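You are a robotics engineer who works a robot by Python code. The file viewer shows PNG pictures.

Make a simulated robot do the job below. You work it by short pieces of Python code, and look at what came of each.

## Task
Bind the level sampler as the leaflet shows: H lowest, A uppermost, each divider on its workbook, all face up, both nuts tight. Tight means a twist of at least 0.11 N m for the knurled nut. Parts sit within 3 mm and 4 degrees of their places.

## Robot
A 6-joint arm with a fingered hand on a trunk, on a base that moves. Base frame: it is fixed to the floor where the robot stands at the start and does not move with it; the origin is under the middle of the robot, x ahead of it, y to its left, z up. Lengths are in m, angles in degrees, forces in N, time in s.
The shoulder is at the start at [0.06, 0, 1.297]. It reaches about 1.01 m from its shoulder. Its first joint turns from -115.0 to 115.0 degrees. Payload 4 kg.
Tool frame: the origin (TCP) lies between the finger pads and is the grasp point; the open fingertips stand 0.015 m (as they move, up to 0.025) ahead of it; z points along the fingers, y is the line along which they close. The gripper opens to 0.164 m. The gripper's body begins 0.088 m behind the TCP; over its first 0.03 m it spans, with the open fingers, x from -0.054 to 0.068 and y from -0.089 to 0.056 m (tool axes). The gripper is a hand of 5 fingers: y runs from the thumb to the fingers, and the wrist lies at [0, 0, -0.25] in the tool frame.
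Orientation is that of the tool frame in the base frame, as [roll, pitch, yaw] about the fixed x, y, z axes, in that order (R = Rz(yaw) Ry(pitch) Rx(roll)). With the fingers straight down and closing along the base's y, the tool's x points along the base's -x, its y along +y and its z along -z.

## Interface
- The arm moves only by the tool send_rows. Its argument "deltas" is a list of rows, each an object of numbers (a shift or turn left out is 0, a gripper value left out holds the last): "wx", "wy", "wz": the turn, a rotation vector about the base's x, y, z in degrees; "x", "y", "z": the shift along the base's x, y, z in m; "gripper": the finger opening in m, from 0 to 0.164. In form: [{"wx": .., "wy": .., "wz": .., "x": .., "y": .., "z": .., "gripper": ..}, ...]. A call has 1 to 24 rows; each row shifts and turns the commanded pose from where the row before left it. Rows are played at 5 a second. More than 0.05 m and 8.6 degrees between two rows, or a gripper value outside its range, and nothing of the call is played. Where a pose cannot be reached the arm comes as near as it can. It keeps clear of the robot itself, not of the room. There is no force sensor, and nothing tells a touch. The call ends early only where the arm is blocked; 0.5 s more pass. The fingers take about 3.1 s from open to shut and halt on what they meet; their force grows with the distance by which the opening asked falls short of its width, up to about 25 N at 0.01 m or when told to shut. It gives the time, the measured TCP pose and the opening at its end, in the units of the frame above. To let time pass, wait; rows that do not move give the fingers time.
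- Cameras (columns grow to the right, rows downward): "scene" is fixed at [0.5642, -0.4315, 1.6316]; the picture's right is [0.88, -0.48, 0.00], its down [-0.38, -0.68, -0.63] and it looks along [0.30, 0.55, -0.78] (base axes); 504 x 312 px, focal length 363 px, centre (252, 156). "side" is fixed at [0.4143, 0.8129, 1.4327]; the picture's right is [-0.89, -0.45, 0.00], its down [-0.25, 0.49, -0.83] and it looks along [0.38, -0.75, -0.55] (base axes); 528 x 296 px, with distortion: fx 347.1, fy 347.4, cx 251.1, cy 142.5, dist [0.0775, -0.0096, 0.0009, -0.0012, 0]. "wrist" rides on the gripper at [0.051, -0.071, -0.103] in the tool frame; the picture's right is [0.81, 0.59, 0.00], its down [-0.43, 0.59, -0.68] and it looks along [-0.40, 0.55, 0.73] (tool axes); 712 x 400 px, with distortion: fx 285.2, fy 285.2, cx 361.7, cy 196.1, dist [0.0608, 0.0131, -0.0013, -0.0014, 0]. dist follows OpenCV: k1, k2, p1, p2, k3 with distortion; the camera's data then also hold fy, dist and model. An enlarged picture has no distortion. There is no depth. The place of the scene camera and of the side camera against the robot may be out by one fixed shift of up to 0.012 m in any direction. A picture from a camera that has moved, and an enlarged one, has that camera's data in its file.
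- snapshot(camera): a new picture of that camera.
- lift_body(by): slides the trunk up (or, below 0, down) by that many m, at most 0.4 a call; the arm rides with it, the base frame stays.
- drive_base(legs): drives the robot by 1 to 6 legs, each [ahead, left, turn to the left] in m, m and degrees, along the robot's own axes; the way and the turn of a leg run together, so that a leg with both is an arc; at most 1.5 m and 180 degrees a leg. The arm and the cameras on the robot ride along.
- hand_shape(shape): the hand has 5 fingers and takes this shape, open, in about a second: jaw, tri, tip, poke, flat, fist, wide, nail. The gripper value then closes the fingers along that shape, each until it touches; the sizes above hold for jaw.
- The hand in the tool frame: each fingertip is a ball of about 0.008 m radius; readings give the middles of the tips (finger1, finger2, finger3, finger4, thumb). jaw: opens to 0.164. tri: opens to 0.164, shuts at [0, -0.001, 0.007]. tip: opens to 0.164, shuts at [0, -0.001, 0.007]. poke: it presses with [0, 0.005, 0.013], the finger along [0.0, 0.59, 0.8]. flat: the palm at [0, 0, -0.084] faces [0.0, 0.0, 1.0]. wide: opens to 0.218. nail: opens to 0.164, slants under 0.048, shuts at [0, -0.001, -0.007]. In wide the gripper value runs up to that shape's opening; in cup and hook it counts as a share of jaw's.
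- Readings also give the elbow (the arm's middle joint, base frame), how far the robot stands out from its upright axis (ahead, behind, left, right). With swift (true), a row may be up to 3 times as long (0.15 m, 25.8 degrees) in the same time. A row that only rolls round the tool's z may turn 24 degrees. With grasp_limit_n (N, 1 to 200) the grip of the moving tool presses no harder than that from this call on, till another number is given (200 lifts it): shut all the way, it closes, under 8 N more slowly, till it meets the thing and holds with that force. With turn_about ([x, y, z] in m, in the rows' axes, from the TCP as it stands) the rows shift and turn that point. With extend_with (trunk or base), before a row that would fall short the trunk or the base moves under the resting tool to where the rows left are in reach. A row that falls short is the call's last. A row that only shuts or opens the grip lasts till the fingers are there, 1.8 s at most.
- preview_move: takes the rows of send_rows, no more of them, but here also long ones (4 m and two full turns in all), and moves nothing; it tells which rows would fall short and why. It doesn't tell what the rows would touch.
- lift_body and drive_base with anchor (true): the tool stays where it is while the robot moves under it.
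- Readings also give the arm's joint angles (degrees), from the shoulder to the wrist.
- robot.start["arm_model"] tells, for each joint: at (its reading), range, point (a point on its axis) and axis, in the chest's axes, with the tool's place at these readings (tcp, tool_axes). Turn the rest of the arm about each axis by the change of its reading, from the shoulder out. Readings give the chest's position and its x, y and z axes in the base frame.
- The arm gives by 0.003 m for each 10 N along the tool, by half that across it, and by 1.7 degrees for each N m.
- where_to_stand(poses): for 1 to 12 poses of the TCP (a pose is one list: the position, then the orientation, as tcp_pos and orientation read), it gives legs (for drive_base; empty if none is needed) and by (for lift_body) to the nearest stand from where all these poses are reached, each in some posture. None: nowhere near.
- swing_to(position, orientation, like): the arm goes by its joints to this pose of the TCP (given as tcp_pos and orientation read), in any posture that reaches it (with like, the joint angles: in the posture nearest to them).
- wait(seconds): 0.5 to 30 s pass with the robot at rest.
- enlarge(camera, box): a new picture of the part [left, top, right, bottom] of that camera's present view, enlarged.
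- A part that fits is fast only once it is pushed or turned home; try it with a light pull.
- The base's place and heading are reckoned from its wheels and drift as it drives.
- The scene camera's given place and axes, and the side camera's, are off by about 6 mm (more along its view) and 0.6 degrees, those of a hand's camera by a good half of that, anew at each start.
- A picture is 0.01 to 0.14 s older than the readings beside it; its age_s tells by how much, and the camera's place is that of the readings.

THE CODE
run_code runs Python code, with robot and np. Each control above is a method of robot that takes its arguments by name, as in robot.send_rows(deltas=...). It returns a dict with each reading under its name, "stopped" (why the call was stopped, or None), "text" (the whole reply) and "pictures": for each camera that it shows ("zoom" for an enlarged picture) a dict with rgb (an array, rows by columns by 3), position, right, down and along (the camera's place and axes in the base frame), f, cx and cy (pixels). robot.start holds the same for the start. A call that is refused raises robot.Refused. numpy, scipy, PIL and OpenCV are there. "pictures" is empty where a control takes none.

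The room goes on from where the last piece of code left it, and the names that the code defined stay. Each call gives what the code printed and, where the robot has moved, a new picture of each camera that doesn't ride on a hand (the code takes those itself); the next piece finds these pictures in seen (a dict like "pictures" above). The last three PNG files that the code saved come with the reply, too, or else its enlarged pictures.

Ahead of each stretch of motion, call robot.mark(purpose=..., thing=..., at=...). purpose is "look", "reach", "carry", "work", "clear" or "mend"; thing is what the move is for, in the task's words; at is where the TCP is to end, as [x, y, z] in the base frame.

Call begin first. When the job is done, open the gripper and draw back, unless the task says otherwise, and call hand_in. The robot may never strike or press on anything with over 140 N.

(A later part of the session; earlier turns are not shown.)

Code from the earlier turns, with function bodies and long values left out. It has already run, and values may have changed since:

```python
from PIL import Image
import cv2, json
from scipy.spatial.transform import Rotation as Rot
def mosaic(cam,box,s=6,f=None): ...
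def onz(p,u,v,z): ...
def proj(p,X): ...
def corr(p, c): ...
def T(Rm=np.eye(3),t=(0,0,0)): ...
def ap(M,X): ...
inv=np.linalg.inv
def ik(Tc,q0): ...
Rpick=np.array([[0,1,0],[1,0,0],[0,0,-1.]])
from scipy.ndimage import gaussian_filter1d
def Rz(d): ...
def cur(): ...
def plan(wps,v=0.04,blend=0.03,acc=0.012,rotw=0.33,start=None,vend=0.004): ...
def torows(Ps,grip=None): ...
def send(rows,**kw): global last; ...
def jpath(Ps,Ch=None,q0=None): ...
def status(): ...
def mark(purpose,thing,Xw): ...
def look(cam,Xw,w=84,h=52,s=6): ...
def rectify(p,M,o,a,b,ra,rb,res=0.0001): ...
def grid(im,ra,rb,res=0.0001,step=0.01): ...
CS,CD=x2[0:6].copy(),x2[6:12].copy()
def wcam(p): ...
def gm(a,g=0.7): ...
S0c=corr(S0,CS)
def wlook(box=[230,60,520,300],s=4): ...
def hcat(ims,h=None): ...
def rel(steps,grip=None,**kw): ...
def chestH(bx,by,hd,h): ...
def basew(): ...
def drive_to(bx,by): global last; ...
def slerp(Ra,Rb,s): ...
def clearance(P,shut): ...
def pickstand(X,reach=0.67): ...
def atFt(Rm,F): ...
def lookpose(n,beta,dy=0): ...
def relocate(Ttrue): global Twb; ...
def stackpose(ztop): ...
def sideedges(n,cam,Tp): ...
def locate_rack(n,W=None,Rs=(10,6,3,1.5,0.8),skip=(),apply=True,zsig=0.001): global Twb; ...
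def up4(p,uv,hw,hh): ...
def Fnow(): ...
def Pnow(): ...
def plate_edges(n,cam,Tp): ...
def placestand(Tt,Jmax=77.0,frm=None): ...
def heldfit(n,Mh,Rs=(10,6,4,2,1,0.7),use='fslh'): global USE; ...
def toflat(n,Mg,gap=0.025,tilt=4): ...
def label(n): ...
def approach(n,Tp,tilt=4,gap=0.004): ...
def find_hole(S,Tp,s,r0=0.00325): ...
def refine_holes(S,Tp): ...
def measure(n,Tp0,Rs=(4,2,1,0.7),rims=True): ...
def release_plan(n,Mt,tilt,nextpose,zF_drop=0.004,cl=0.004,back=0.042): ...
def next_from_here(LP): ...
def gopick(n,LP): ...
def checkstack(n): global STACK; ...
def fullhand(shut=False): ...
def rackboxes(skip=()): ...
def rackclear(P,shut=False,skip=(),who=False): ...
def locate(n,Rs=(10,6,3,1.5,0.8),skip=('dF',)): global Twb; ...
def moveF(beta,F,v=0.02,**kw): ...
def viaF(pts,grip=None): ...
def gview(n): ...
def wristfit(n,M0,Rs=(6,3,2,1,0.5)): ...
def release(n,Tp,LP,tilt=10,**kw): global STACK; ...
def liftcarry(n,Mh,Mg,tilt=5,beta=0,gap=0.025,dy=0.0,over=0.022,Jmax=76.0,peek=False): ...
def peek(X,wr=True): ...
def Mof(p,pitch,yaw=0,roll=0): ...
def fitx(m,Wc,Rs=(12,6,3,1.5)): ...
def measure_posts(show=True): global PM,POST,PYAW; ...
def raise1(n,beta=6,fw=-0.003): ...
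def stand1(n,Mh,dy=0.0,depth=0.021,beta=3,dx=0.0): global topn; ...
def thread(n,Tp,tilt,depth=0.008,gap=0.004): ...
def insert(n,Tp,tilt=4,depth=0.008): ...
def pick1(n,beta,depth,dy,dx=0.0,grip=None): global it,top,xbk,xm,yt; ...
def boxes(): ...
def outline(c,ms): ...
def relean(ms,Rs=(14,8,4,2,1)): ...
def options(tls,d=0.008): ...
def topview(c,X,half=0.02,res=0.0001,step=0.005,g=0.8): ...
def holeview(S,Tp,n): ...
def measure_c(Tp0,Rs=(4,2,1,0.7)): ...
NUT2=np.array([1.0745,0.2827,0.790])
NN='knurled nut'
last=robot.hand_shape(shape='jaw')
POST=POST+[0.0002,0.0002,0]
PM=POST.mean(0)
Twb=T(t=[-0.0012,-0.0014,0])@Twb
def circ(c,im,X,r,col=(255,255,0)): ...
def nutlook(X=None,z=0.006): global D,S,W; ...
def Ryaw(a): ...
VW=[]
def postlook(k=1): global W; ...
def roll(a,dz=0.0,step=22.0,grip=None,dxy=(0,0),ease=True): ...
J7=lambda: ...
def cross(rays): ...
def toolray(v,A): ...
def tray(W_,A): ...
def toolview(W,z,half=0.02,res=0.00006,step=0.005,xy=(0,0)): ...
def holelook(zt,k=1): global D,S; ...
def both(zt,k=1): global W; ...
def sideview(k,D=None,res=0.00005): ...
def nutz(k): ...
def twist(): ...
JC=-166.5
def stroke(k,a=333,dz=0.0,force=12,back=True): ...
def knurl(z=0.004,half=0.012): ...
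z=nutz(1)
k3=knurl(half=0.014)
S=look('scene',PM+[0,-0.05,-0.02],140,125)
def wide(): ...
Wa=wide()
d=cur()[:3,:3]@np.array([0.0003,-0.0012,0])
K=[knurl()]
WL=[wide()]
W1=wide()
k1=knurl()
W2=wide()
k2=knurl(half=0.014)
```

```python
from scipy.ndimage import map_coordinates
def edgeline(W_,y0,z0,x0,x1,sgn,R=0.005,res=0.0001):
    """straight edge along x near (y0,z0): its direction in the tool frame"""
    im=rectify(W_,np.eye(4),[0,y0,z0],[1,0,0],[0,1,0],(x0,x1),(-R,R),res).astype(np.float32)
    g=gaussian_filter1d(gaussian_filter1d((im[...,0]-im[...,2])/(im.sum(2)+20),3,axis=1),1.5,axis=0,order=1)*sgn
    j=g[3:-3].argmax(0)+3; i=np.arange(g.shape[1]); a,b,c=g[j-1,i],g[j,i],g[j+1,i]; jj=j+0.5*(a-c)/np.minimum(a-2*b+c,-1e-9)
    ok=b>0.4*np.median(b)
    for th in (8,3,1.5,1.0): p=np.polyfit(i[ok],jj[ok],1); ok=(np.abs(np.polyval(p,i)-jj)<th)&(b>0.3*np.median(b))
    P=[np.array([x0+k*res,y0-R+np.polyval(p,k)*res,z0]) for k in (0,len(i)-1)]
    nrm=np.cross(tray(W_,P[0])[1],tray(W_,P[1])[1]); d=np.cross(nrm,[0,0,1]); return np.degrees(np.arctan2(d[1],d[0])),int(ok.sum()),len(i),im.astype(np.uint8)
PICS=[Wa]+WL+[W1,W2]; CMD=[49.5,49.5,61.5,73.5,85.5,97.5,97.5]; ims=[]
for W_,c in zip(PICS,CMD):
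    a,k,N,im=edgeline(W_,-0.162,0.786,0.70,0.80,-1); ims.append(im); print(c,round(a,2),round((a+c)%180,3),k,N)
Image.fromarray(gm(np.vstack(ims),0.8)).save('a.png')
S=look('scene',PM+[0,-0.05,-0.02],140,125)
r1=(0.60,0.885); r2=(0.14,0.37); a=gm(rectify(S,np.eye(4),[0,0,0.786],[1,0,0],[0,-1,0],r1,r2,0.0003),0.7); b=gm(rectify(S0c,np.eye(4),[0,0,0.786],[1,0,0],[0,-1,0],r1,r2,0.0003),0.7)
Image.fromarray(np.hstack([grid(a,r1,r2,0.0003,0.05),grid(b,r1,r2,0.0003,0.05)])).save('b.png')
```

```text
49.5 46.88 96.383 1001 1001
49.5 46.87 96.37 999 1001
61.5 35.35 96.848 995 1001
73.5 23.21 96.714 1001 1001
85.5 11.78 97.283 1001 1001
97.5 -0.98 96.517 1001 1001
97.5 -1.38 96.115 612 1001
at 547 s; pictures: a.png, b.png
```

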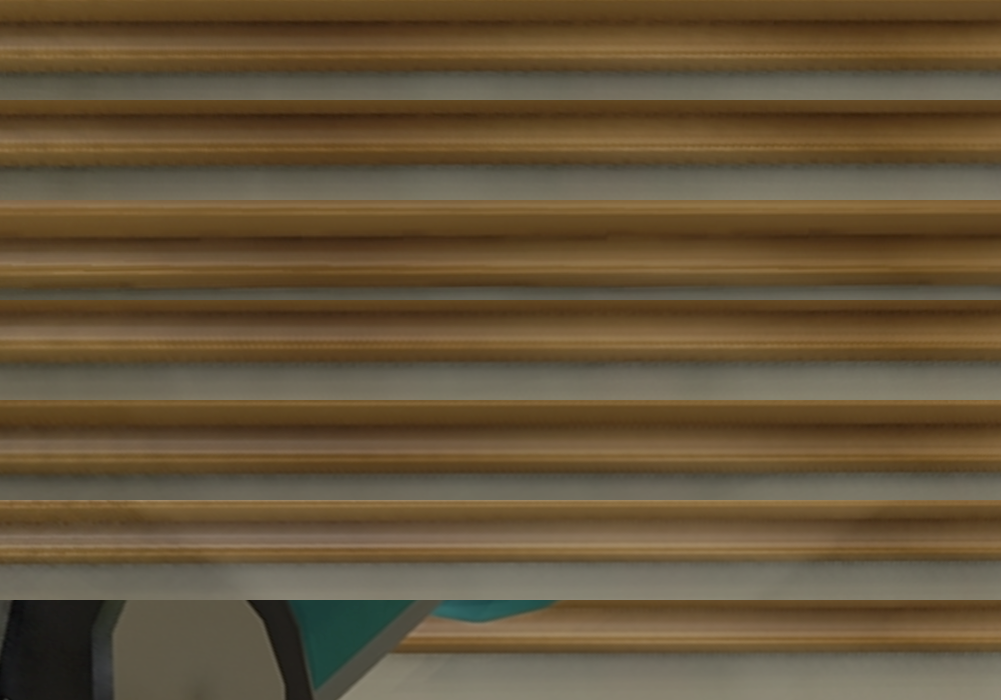

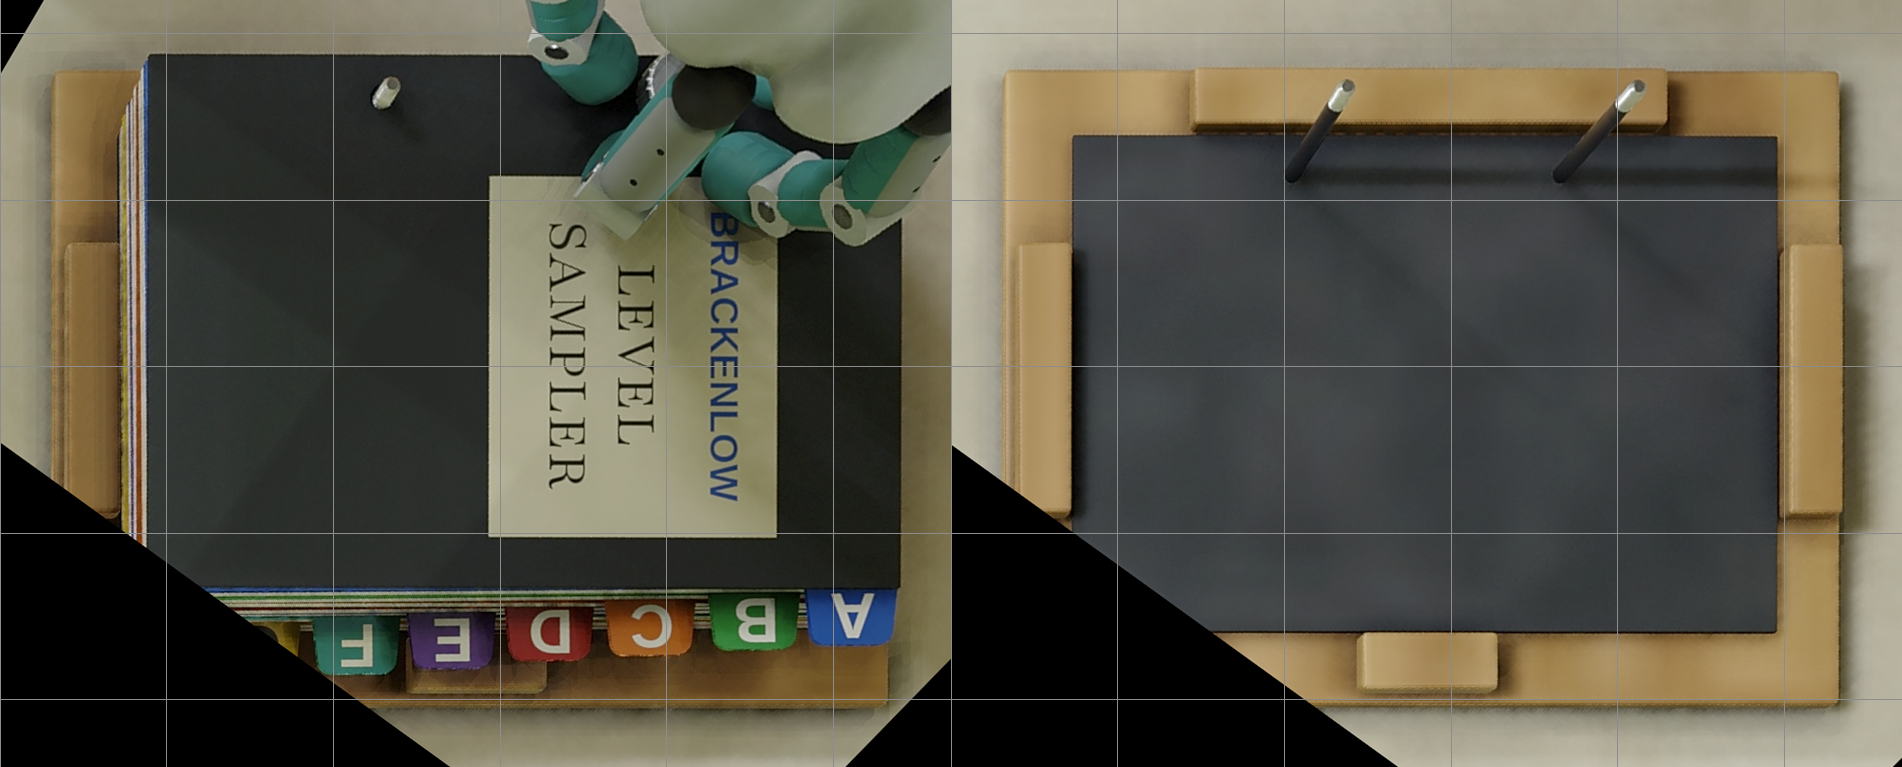

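```python
S=corr(mosaic('scene',[0,0,270,312],s=3),CS); im=gm(S['rgb'],0.75).copy()
tt=np.linspace(0,2*np.pi,80)
for (bx,by),col in (((0.19,0.76),(255,255,0)),((0.49,0.77),(0,255,0))):
    for z in (0.0,0.3):
        q=proj(S,np.c_[bx+0.335*np.cos(tt),by+0.335*np.sin(tt),z+0*tt]); cv2.polylines(im,[q.astype(np.int32)],True,col,1)
D=corr(mosaic('side',[0,0,528,296],s=2),CD)
Image.fromarray(im).save('a.png'); Image.fromarray(gm(D['rgb'],0.7)).save('b.png'); print(S['position'],D['position'])
print(robot.where_to_stand(poses=[[*ap(inv(Twb),[1.0745,0.2827,0.798]),180,0,180]]))
```

```text
[ 0.5069 -0.5008  1.6223] [0.5152 0.7487 1.4285]
{'stopped': None, 'text': 'legs: None\nby: None', 'legs': None, 'by': None, 'pictures': {}}
at 547 s; pictures: scene, side, a.png, b.png
```

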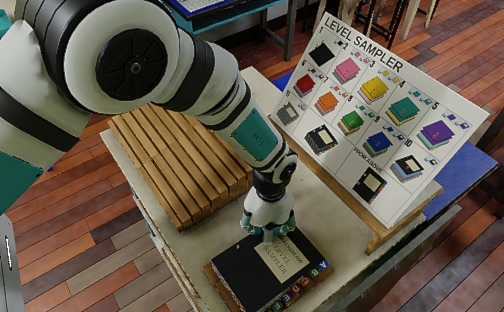

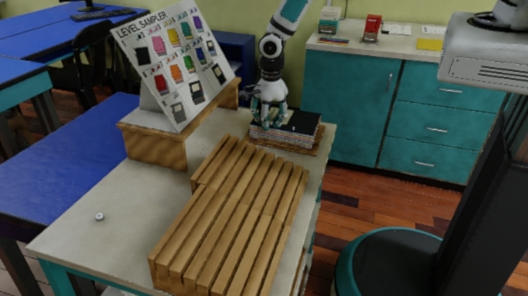

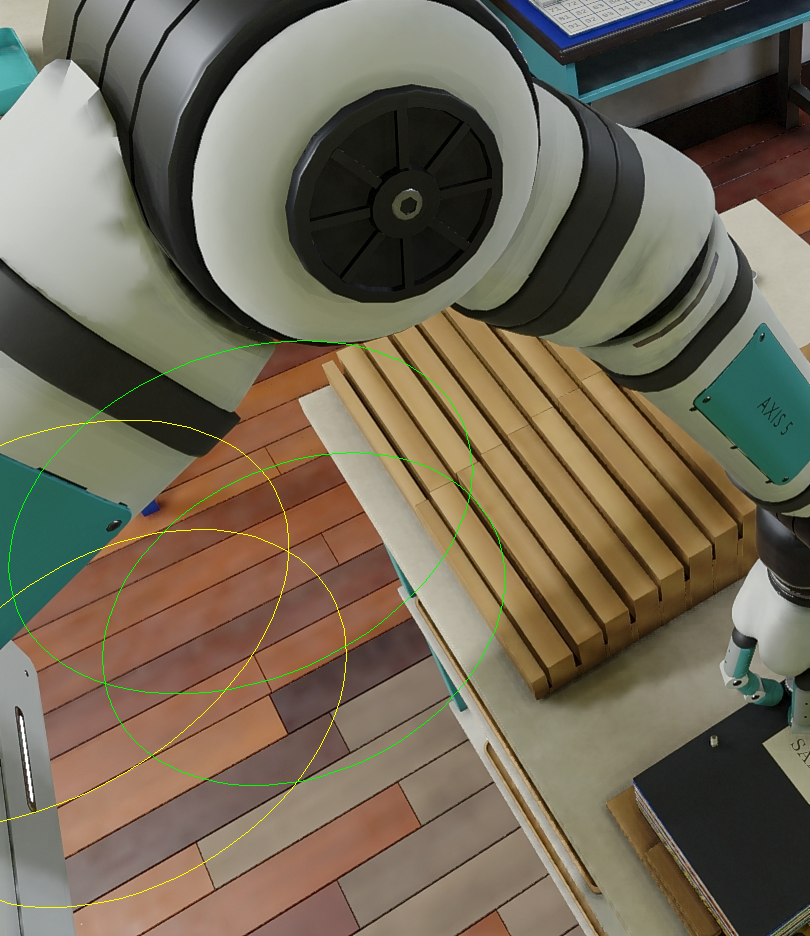

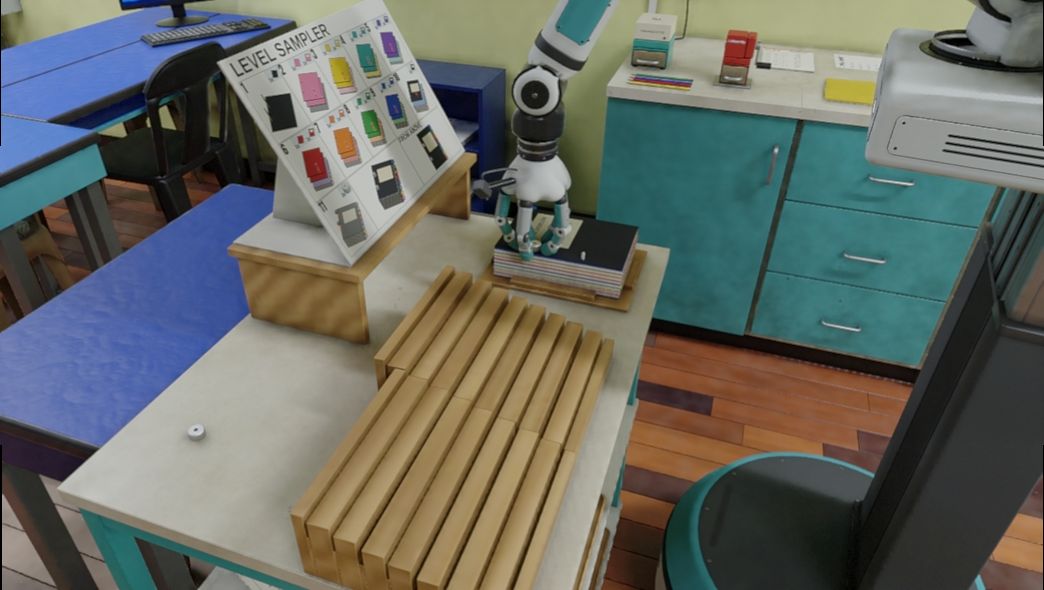

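```python
c=cur(); d=c[:3,:3]@np.array([-0.001,-0.002,0])
wp=[T(c[:3,:3],c[:3,3]+d+[0,0,0.015]),T(Rz(-25)@c[:3,:3],[0.775,-0.16,0.99])]
mark('clear',NN,wp[-1][:3,3]); Ps=plan(wp,v=[0.008,0.035],blend=0.008); print(len(Ps)-1,jpath(Ps)[0][-1].round()); send(torows(Ps)); status()
mark('reach',NN,[NUT2[0],NUT2[1],0.797]); drive_to(0.18,0.70); status()
W=wcam(robot.snapshot(camera='wrist')['pictures']['wrist']); W=wlook([0,0,712,400],2); im=gm(W['rgb'],0.7).copy()
for z in (0.0,0.3):
    X=np.c_[0.45+0.325*np.cos(tt),0.715+0.325*np.sin(tt),z+0*tt]; ok=(X-W['position'])@W['along']>0.1; q=proj(W,X[ok])
    for p_ in q: cv2.circle(im,(int(p_[0]),int(p_[1])),3,(0,255,0) if z else (255,255,0),-1)
Image.fromarray(im).save('a.png')
```

```text
9 [-18.  41. 101.   0.  37. 127.]
t 549.1 tcp(w) [ 0.7741 -0.1596  0.9887] open 0.0306 J [-17.6, 41.2, 0.0, 101.4, 0.0, 37.4, 126.7] chest z 1.297 stopped None
drive [-0.1245  0.9415] -> [0.1791 0.6938] [0.1287, 0.714, -2.4] None
t 554.8 tcp(w) [0.769  0.7816 0.9883] open 0.0306 J [-17.6, 41.1, 0.0, 101.4, 0.1, 37.5, 126.5] chest z 1.2969 stopped None
at 555 s; pictures: scene, side, a.png
```

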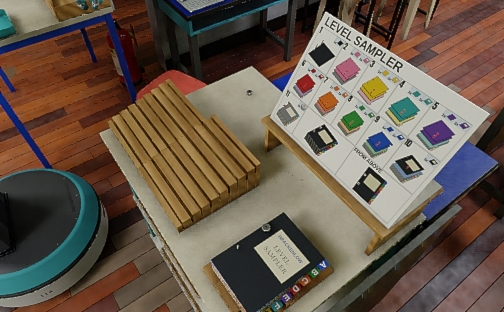

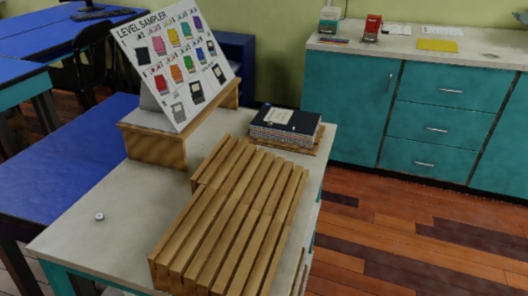

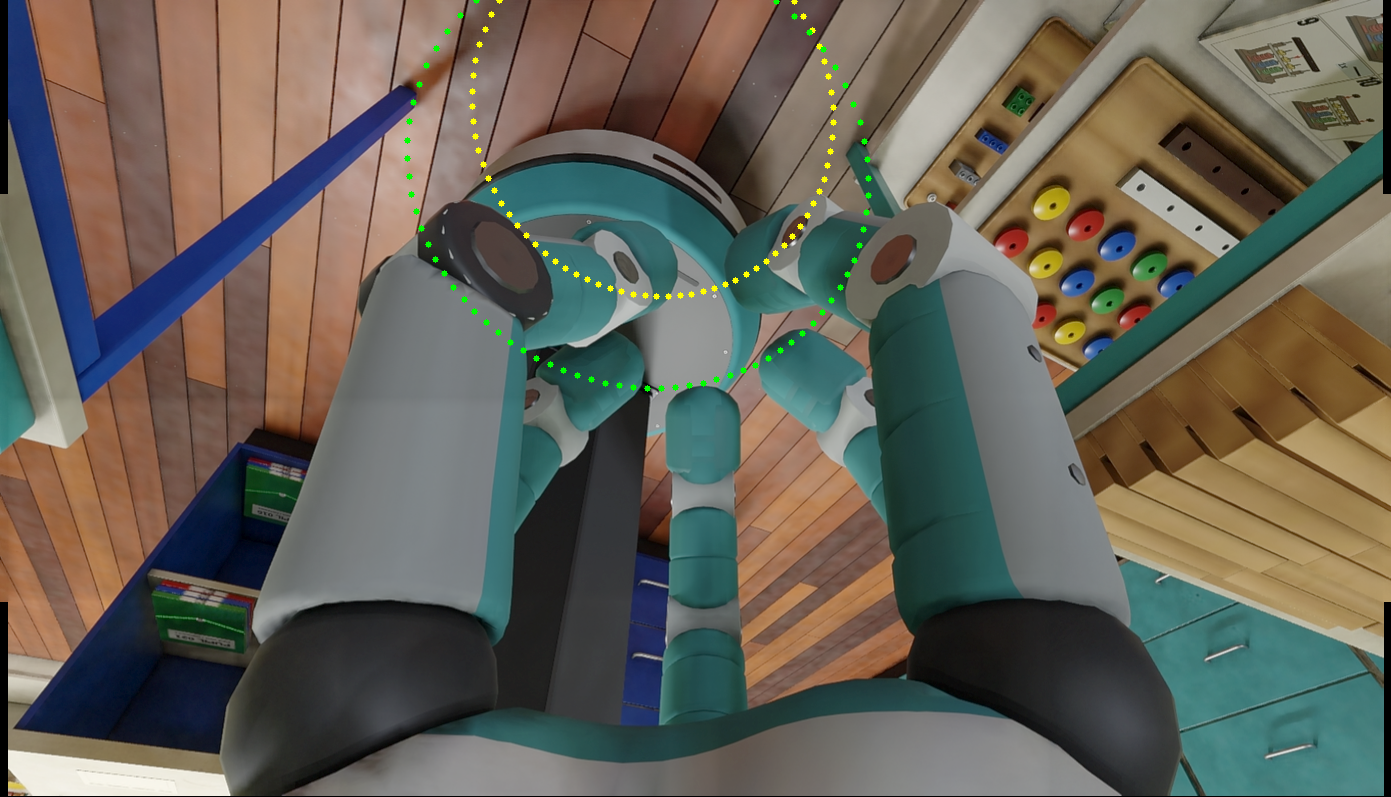

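```python
print('cart leg',onz(W,850,150,0.0),onz(W,866,140,0.0),'blue leg',onz(W,412,95,0.0))
for u in (400,500,600,700,800,900): print(u,onz(W,u,2,0.0)[:2],onz(W,u,2,0.3)[:2],onz(W,u,2,0.45)[:2])
S=corr(mosaic('scene',[90,20,230,130],s=6),CS); Image.fromarray(gm(S['rgb'],0.7)).save('a.png')
S1=corr(seen['scene'],CS)
for z in (0.3,0.38,0.45):
    print(z,[onz(S1,u,v,z)[:2].round(2) for u,v in ((137,95),(150,82),(170,70),(205,83))])
```

```text
cart leg [0.6128 0.3941 0.    ] [0.6409 0.3792 0.    ] blue leg [0.3377 1.1256 0.    ]
400 [0.471  1.1644] [0.5744 1.0709] [0.6262 1.0241]
500 [0.5438 1.0249] [0.6273 0.9697] [0.669 0.942]
600 [0.6167 0.8852] [0.6801 0.8684] [0.7119 0.8599]
700 [0.6897 0.7455] [0.7331 0.767 ] [0.7548 0.7778]
800 [0.7627 0.6056] [0.786  0.6655] [0.7977 0.6955]
900 [0.8358 0.4655] [0.839 0.564] [0.8407 0.6132]
0.3 [array([0.89, 1.07]), array([1.  , 1.13]), array([1.14, 1.16]), array([1.25, 0.94])]
0.38 [array([0.87, 0.98]), array([0.97, 1.03]), array([1.1 , 1.06]), array([1.2 , 0.86])]
0.45 [array([0.85, 0.89]), array([0.94, 0.94]), array([1.07, 0.97]), array([1.16, 0.78])]
at 555 s; pictures: a.png
```

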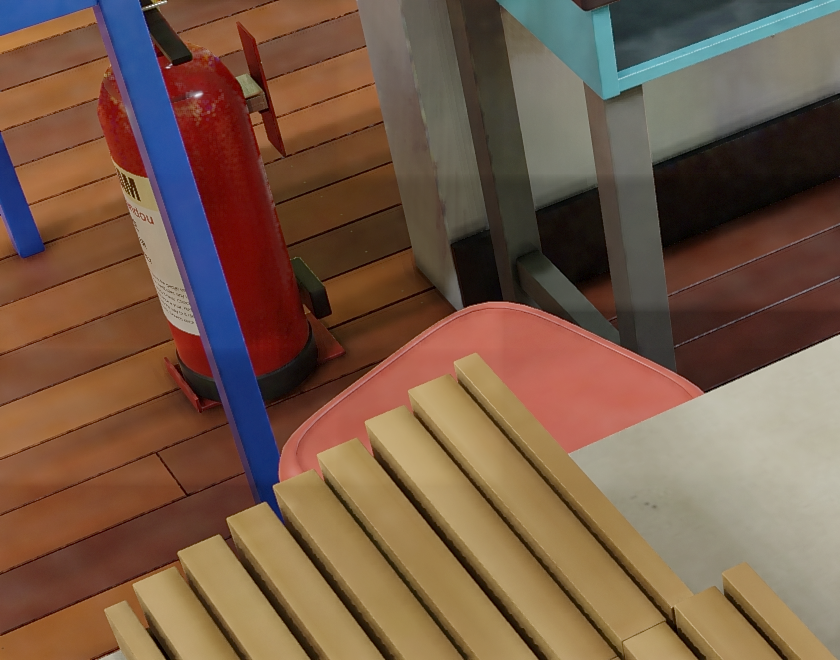

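```python
stand=np.array([0.443,0.717]); c=cur(); RN2=Rz(100)@c[:3,:3]; yaw2=Rot.from_matrix(RN2@Rpick.T).as_rotvec(degrees=True)[2]; RN2=Ryaw(yaw2); print(yaw2)
LP=T(RN2,[NUT2[0],NUT2[1],0.95]); NP=LP.copy(); NP[:2,3]+=basew()[:2,3]-stand
hd=Rot.from_matrix(basew()[:3,:3]).as_rotvec(degrees=True)[2]
Ps=plan([T(slerp(c[:3,:3],RN2,0.5),[0.82,0.53,0.985]),NP],v=0.046,blend=0.08); Q,e,m,dq=jpath(Ps); print(len(Ps)-1,Q[-1].round(),e,m)
print('at the nut',ik(inv(chestH(*stand,hd,1.296))@T(RN2,[NUT2[0],NUT2[1],0.797]),Q[-1]))
send(torows(Ps)); status(); d=LP[:2,3]-cur()[:2,3]; drive_to(*(basew()[:2,3]+d)); status(); print(last['text'][:300])
W=wlook([250,0,480,200],4); Image.fromarray(hcat([gm(W['rgb'],0.8),topview(W,NUT2+[0,0,0.002],0.04,0.0001,0.01)],700)).save('a.png')
```

```text
-16.33727576364579
16 [ 29.  71.  49.   0.  59. -20.] 6.546569613944535e-07 21.745829366540086
at the nut (array([ 29.4793,  96.592 ,  23.751 ,  -0.0959,  59.6878, -20.2322]), np.float64(6.2010592421783285e-09))
t 559.2 tcp(w) [0.8099 0.2612 0.9489] open 0.0306 J [29.1, 70.2, 0.0, 51.3, -0.2, 58.5, -20.1] chest z 1.2965 stopped None
drive [0.2599 0.0542] -> [0.4433 0.7122] [0.3904, 0.7542, -2.7] None
t 561.9 tcp(w) [1.0725 0.2802 0.9491] open 0.0306 J [29.2, 70.3, 0.0, 51.1, -0.2, 58.6, -20.1] chest z 1.2971 stopped None
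time_s: 561.9
tcp_pos: [1.0532, 0.3756, 0.9491]
orientation: [-179.7, 0.2, 78.3]
opening: 0.0306
shape: jaw
fingertips: [[0.0237, -0.0064, 0.0058], [0.014, 0.0181, 0.0059], [-0.0142, 0.0185, 0.0061], [-0.0224, -0.008, 0.0068], [0.0005, -0.024, 0.0066]]
joint angles: [29.2, 70.3, 0.0, 51.1, -0.2, 58.
at 562 s; pictures: scene, side, a.png
```

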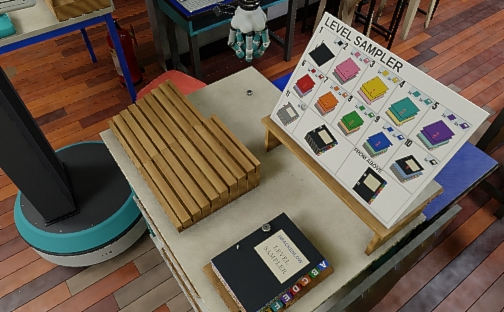

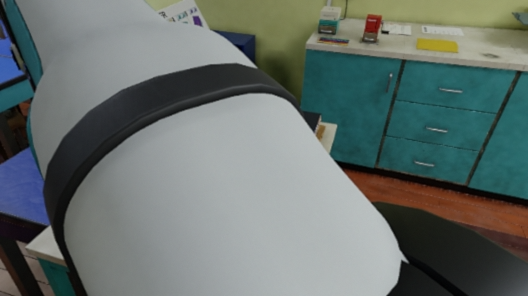

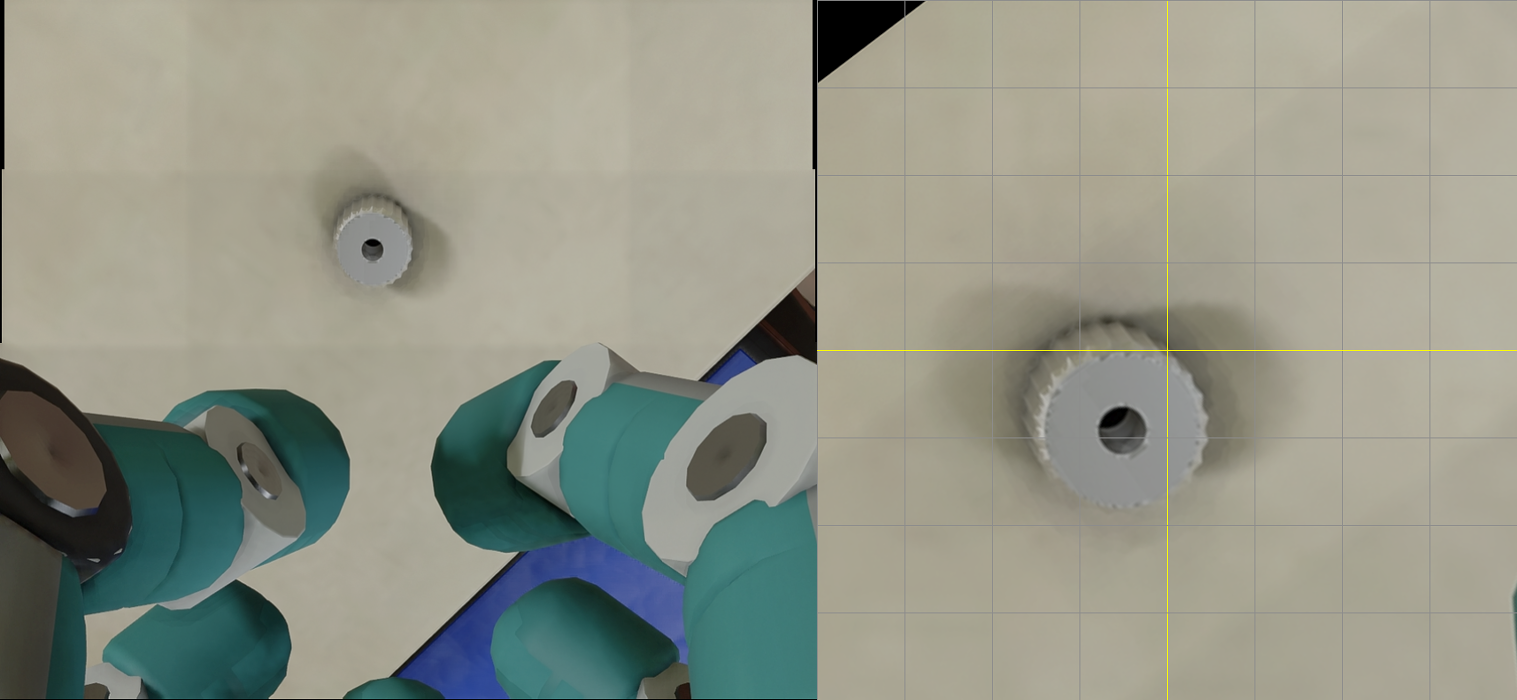

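```python
import inspect
status()
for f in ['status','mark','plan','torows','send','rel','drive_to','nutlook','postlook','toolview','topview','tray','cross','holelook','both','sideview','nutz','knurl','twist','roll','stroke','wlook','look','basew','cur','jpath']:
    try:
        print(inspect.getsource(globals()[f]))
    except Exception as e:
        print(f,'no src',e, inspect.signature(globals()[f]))
```

```text
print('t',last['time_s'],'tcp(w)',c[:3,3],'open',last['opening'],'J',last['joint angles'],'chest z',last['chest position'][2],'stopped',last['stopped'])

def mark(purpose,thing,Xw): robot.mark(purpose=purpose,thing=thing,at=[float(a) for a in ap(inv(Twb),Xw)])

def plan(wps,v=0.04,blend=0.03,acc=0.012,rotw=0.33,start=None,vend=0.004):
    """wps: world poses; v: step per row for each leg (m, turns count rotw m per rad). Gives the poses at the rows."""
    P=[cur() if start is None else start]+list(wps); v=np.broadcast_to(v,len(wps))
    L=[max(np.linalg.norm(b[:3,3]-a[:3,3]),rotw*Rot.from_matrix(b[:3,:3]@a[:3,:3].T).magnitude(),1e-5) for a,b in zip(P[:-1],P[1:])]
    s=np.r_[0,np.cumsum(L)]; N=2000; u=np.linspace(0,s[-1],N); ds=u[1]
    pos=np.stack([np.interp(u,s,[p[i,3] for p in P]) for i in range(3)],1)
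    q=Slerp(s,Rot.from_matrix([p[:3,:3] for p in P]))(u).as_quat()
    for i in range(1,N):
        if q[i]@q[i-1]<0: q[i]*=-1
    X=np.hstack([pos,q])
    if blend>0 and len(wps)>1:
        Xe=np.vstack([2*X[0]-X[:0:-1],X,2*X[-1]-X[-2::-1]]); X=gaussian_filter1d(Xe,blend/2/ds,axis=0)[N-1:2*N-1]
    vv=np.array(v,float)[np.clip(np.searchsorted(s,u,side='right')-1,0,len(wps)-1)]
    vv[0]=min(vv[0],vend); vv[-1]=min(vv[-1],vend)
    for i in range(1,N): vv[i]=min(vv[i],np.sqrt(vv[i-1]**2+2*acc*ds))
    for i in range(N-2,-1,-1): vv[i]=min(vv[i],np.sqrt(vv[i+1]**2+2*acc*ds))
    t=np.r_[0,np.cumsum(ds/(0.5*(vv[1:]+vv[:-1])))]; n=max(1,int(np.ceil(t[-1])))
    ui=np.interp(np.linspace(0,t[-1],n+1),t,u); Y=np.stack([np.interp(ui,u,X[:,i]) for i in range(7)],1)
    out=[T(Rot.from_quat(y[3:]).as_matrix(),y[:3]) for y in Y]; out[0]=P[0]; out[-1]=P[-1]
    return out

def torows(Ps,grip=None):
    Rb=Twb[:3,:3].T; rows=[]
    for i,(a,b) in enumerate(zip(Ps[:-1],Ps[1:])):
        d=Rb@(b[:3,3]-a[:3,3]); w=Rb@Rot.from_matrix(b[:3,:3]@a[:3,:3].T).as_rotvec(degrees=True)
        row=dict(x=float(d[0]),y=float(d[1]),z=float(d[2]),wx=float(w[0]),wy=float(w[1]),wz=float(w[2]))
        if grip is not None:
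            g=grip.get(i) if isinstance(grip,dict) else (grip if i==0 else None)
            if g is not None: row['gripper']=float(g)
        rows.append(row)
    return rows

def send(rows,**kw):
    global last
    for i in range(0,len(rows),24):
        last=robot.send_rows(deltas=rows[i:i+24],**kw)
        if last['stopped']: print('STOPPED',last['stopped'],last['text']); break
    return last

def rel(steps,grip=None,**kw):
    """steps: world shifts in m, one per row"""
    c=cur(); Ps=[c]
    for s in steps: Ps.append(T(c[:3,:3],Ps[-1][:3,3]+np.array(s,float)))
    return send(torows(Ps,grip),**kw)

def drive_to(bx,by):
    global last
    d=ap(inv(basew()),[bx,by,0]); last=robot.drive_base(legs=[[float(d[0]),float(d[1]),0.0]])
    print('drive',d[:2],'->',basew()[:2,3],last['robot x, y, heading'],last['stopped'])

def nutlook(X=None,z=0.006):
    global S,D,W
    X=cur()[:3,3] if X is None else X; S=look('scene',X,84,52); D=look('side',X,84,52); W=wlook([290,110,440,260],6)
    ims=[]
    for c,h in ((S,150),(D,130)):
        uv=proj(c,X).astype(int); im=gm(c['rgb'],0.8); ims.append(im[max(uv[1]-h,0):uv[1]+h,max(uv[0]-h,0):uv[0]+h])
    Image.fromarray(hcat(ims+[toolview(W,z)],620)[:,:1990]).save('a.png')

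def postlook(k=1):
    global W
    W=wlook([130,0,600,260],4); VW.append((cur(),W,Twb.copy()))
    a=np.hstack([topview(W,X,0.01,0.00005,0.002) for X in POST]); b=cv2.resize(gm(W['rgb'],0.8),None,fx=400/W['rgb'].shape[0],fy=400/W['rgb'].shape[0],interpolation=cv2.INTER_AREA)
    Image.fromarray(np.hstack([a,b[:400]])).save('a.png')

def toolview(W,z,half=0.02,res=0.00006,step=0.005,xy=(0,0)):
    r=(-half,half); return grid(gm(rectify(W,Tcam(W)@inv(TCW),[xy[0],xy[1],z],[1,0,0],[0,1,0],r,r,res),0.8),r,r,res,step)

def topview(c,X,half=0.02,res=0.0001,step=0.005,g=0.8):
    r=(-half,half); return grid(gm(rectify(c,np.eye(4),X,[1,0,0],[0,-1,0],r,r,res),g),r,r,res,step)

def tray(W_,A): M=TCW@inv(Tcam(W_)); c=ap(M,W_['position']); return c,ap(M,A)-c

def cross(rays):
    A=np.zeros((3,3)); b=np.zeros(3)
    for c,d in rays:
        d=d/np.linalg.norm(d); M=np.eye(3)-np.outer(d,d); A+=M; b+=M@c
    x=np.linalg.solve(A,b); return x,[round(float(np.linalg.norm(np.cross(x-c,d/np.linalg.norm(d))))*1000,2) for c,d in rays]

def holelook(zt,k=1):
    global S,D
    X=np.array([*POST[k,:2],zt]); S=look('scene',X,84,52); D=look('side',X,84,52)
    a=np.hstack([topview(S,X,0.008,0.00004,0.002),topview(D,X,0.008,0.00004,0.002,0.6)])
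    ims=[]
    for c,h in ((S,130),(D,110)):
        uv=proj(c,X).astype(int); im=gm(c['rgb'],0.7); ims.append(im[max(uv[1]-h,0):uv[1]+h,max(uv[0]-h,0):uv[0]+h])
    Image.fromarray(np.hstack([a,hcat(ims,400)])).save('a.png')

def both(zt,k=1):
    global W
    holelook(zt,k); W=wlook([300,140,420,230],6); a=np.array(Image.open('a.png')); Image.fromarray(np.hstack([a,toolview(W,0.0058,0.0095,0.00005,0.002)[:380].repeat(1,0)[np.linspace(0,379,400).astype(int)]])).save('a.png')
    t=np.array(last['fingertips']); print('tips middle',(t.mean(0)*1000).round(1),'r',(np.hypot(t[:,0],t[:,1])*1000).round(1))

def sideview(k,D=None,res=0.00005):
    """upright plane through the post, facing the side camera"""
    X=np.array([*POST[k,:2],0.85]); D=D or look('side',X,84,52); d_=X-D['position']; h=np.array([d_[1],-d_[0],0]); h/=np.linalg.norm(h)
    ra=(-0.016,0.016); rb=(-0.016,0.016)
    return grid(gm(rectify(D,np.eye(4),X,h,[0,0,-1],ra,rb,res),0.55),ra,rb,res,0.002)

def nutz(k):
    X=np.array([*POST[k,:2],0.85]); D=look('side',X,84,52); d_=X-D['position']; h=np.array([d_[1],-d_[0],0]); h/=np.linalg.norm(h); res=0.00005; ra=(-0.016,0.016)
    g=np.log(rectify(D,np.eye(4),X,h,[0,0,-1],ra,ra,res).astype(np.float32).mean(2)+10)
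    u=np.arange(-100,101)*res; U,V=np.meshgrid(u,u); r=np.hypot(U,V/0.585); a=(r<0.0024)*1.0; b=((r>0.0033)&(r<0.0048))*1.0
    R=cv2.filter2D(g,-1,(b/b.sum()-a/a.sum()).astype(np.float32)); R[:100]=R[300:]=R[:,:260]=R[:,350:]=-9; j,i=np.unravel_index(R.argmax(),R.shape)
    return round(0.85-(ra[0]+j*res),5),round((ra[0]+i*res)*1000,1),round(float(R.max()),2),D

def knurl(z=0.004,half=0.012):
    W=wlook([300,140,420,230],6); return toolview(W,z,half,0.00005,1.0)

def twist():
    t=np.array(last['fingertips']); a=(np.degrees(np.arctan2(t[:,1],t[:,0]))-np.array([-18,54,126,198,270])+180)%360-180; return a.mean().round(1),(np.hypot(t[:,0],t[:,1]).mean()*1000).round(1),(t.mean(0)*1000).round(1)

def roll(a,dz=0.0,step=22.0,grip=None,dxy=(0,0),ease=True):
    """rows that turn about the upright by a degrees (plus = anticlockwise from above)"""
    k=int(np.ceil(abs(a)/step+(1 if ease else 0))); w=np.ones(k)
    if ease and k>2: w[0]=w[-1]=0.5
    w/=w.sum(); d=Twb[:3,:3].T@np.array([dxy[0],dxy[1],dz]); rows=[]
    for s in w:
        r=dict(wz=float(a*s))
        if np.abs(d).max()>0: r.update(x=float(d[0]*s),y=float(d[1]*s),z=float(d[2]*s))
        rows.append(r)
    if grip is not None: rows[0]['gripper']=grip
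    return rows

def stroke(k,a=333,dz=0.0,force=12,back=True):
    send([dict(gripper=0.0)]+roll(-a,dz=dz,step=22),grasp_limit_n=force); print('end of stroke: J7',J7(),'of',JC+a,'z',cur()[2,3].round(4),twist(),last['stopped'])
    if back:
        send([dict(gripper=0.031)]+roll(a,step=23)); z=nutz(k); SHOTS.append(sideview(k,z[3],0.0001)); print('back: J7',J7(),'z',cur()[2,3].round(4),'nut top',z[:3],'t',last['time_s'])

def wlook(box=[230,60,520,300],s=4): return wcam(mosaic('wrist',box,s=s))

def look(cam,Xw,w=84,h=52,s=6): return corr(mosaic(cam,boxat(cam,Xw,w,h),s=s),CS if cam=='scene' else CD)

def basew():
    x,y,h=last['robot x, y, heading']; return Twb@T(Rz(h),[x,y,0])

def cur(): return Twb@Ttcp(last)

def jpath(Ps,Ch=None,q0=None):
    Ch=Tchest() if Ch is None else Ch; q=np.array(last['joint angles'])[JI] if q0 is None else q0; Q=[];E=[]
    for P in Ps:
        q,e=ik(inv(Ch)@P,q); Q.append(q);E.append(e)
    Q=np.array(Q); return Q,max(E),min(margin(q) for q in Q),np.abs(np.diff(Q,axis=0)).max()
at 562 s; pictures: none, as the robot has not moved
```

```python
status(); print(NUT2, POST, JC)
W=wlook([130,0,600,300],4)
Xn=np.array([1.0693,0.2736,0.792])
S=look('scene',Xn,84,52)
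a=np.hstack([topview(W,Xn,0.02,0.0001,0.005),topview(S,Xn,0.02,0.0001,0.005)])
b=cv2.resize(gm(W['rgb'],0.8),None,fx=400/W['rgb'].shape[0],fy=400/W['rgb'].shape[0],interpolation=cv2.INTER_AREA)
Image.fromarray(np.hstack([a,b[:400]])).save('a.png')
print(cur())
```

```text
t 561.9 tcp(w) [1.0725 0.2802 0.9491] open 0.0306 J [29.2, 70.3, 0.0, 51.1, -0.2, 58.6, -20.1] chest z 1.2971 stopped None
[1.0745 0.2827 0.79  ] [[ 0.7018 -0.1948  0.8554]
 [ 0.7821 -0.1948  0.8553]] -166.5
[[ 0.283   0.9591 -0.006   1.0725]
 [ 0.9591 -0.283  -0.0019  0.2802]
 [-0.0035 -0.0052 -1.      0.9491]
 [ 0.      0.      0.      1.    ]]
at 562 s; pictures: a.png
```

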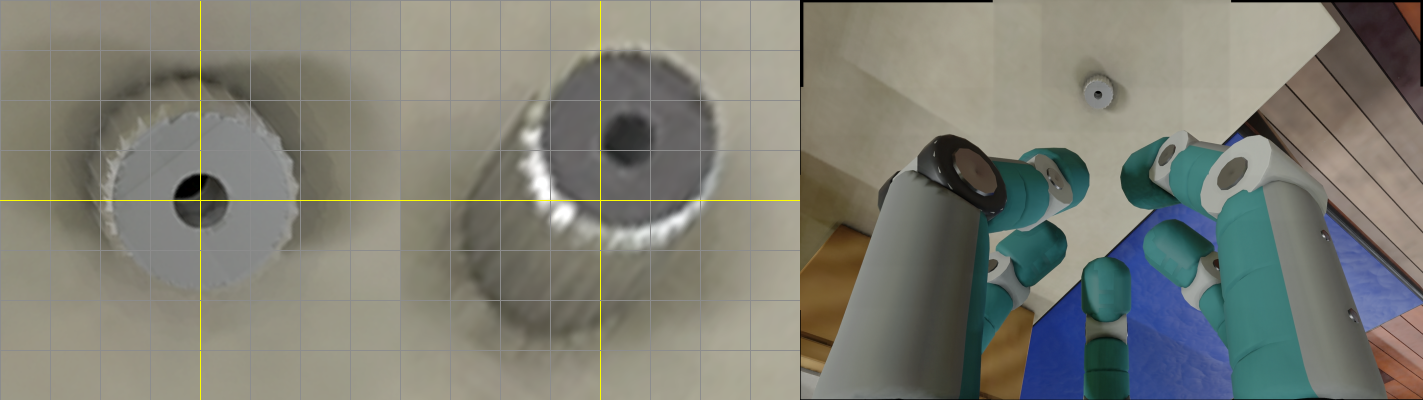

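```python
Twb=T(np.eye(3),[0.0029,0.0061,0])@Twb
N2=np.array([1.0722,0.2797,0.792])
mark('reach',NN,[N2[0],N2[1],0.796])
Ps=plan([T(RN2,[N2[0],N2[1],0.87]),T(RN2,[N2[0],N2[1],0.818])],v=0.03,blend=0.02,acc=0.008)
print(len(Ps),jpath(Ps)[1:],jpath(Ps)[0][-1])
send(torows(Ps),grasp_limit_n=12); status()
W=wlook([260,80,460,280],5)
Image.fromarray(hcat([topview(W,N2,0.02,0.0001,0.005),gm(W['rgb'],0.8)],400)).save('a.png')
```

```text
9 (np.float64(1.1287636696956414e-06), np.float64(22.529068870820794), np.float64(3.8100053408488748)) [ 29.728   89.4008  34.4482  -0.0468  56.0474 -20.843 ]
t 563.9 tcp(w) [1.0726 0.2788 0.8165] open 0.0306 J [29.7, 89.9, 0.0, 33.3, -0.2, 56.9, -20.6] chest z 1.2972 stopped None
at 564 s; pictures: scene, side, a.png
```

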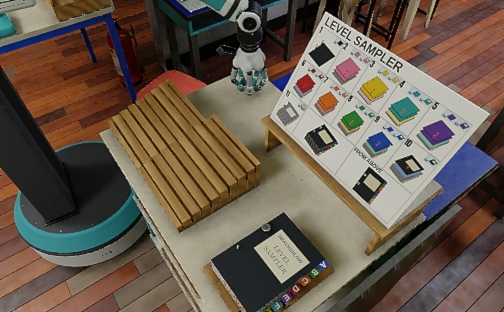

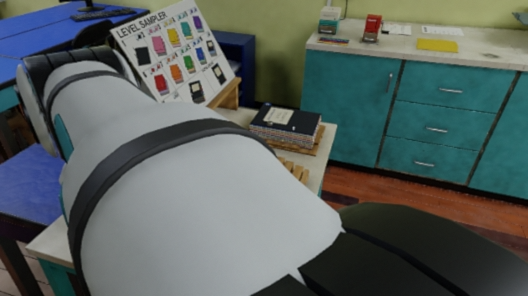

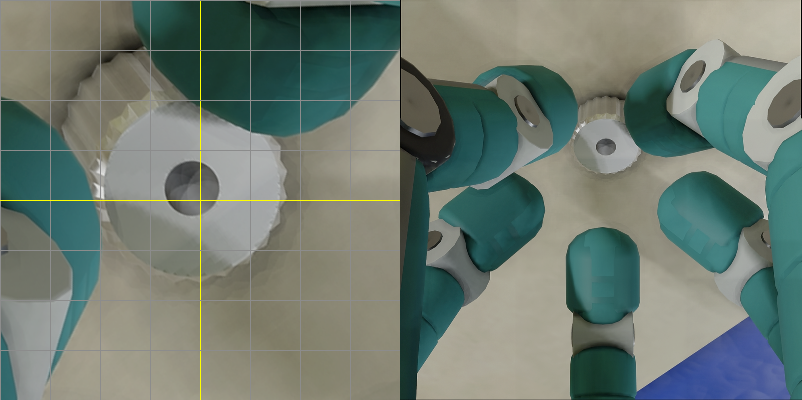

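```python
print(cur()); 
Image.fromarray(np.hstack([toolview(W,0.0245,0.012,0.00006,0.002),toolview(W,0.0265,0.012,0.00006,0.002)])).save('a.png')
```

```text
[[ 0.283   0.9591 -0.0072  1.0726]
 [ 0.9591 -0.283   0.0003  0.2788]
 [-0.0017 -0.007  -1.      0.8165]
 [ 0.      0.      0.      1.    ]]
at 564 s; pictures: a.png
```

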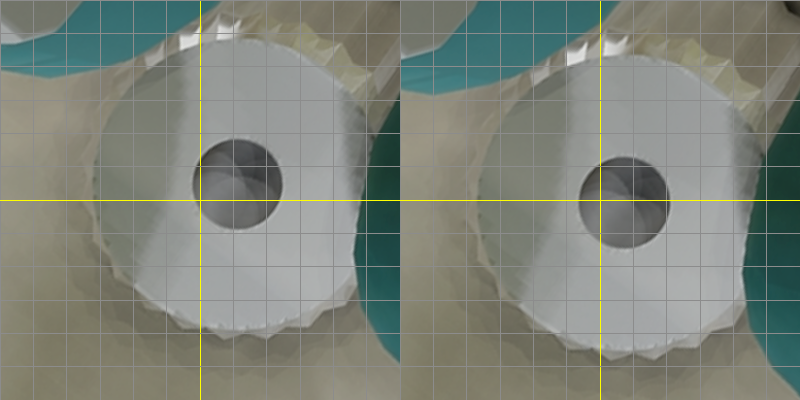

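```python
rel([(-0.0002,0.0011,-0.006),(-0.0001,0.0009,-0.007),(0,0,-0.005),(0,0,-0.002)]); status()
W=wlook([290,110,440,260],6)
Image.fromarray(hcat([toolview(W,cur()[2,3]-0.792,0.014,0.00007,0.002),gm(W['rgb'],0.8)],400)).save('a.png'); print(twist())
```

```text
t 565.2 tcp(w) [1.0717 0.2812 0.7971] open 0.0306 J [29.6, 93.5, 0.0, 29.2, -0.2, 57.3, -20.5] chest z 1.2972 stopped None
(np.float64(1.1), np.float64(23.7), array([ 0.3, -0.4,  6.2]))
at 565 s; pictures: scene, side, a.png
```

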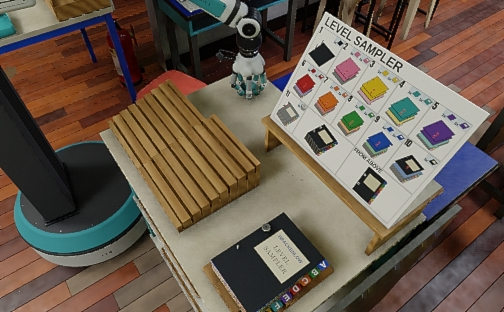

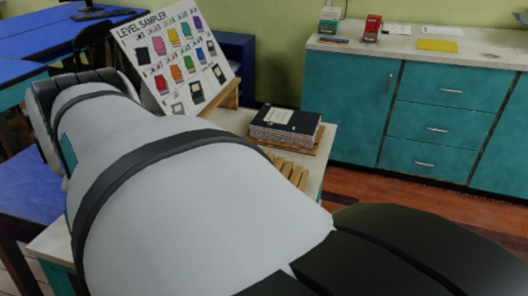

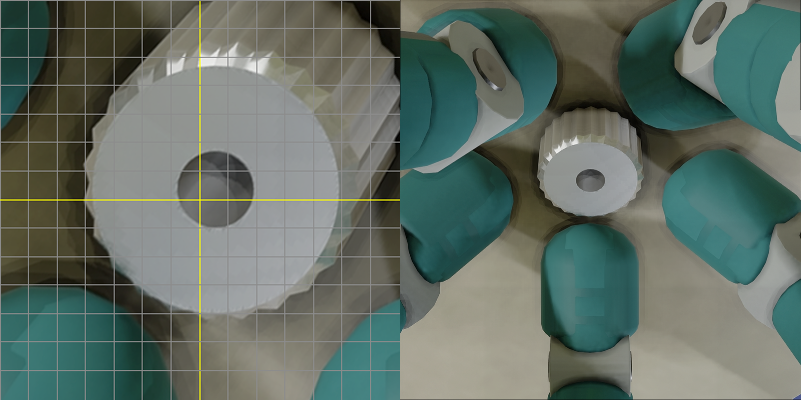

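```python
send([dict(gripper=0.0)],grasp_limit_n=12); status(); print(twist())
W=wlook([290,110,440,260],6); a=toolview(W,0.006,0.014,0.00007,0.002)
Image.fromarray(hcat([a,gm(W['rgb'],0.8)],400)).save('a.png')
```

```text
t 566.5 tcp(w) [1.0715 0.2814 0.7973] open 0.0143 J [29.6, 93.4, 0.0, 29.5, -0.2, 57.1, -20.5] chest z 1.2972 stopped None
(np.float64(-0.3), np.float64(15.0), array([0.1, 0.3, 6.1]))
at 566 s; pictures: scene, side, a.png
```

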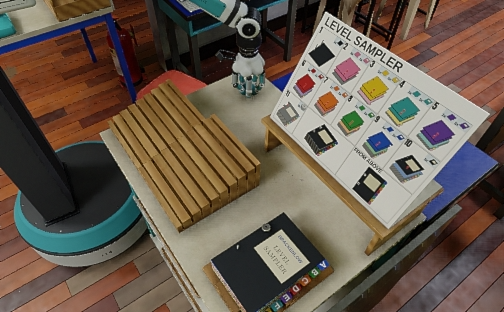

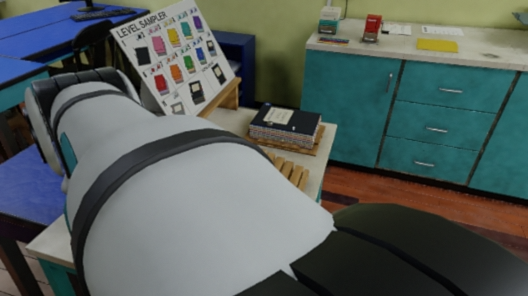

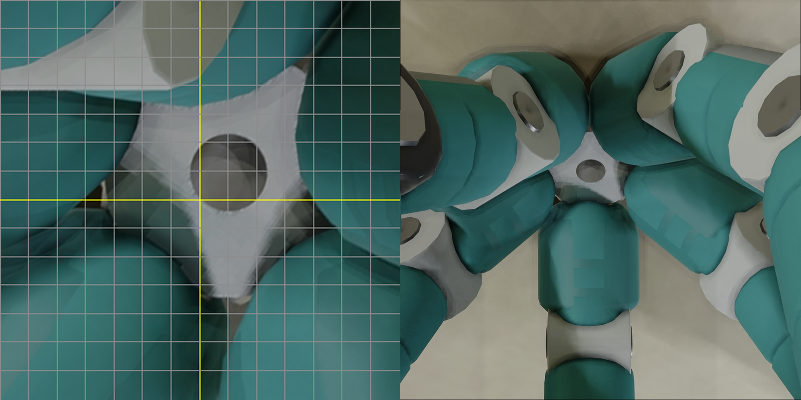

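```python
print((np.array(last['fingertips'])*1000).round(1))
S=look('scene',N2+[0,0,0.01],84,52)
uv=proj(S,N2).astype(int); im=gm(S['rgb'],0.7)
W=wlook([300,140,420,230],6)
Image.fromarray(hcat([im,gm(W['rgb'],0.7)],600)).save('a.png')
```

```text
[[ 13.7  -4.5   5.9]
 [  9.5  11.8   5.4]
 [ -9.2  13.5   6. ]
 [-13.8  -5.    7. ]
 [  0.3 -14.2   6.4]]
at 566 s; pictures: a.png
```

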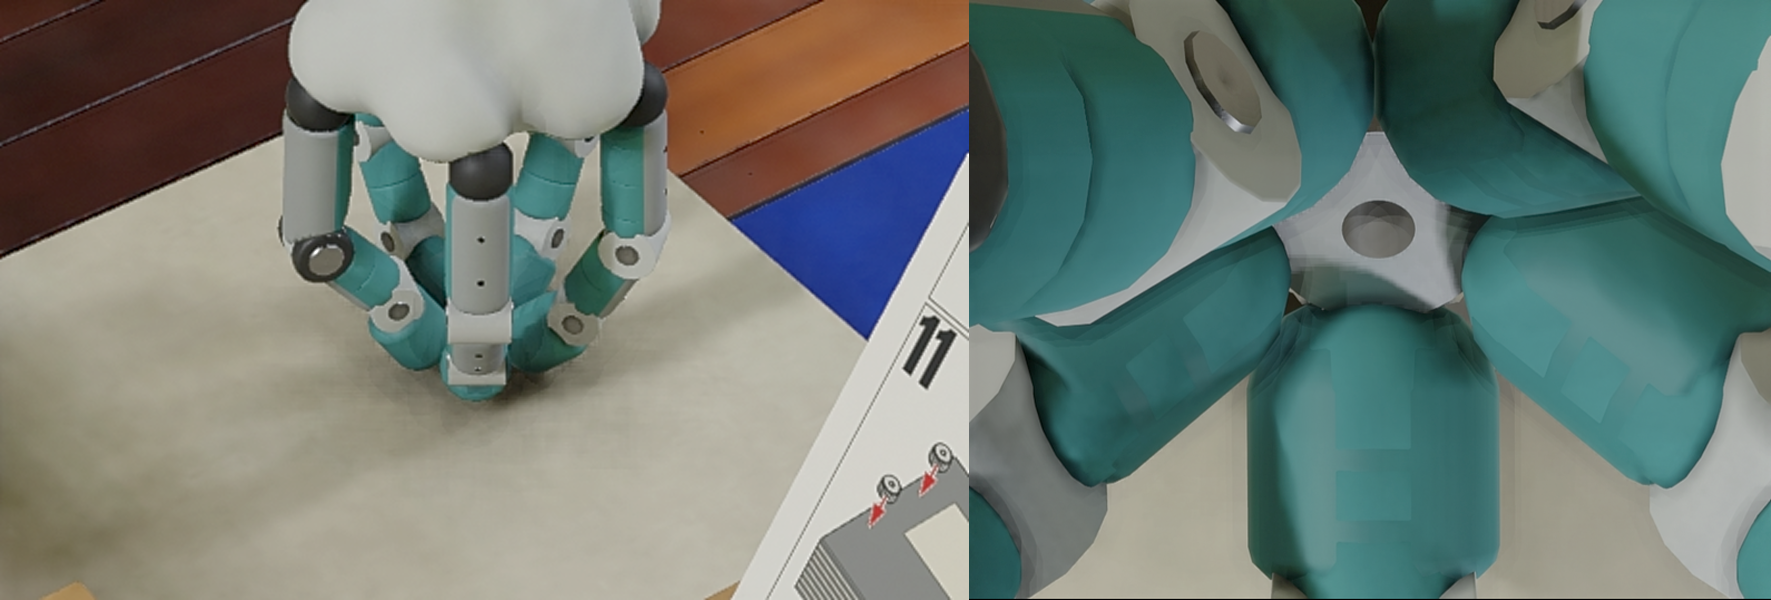

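```python
print(len(VW))
ims=[toolview(v[1],0.006,0.014,0.00007,0.002) for v in VW[:3]]+[toolview(W,0.006,0.014,0.00007,0.002)]
Image.fromarray(np.hstack(ims)).save('a.png')
import os; print(sorted(os.listdir('/workdir/runs/start0/'))[-20:])
```

```text
2
['.link', '.mark', '.new', '.shown', 'a.png', 'b.png', 'c.png', 'now.json', 'pics', 'printed.txt']
at 566 s; pictures: a.png
```

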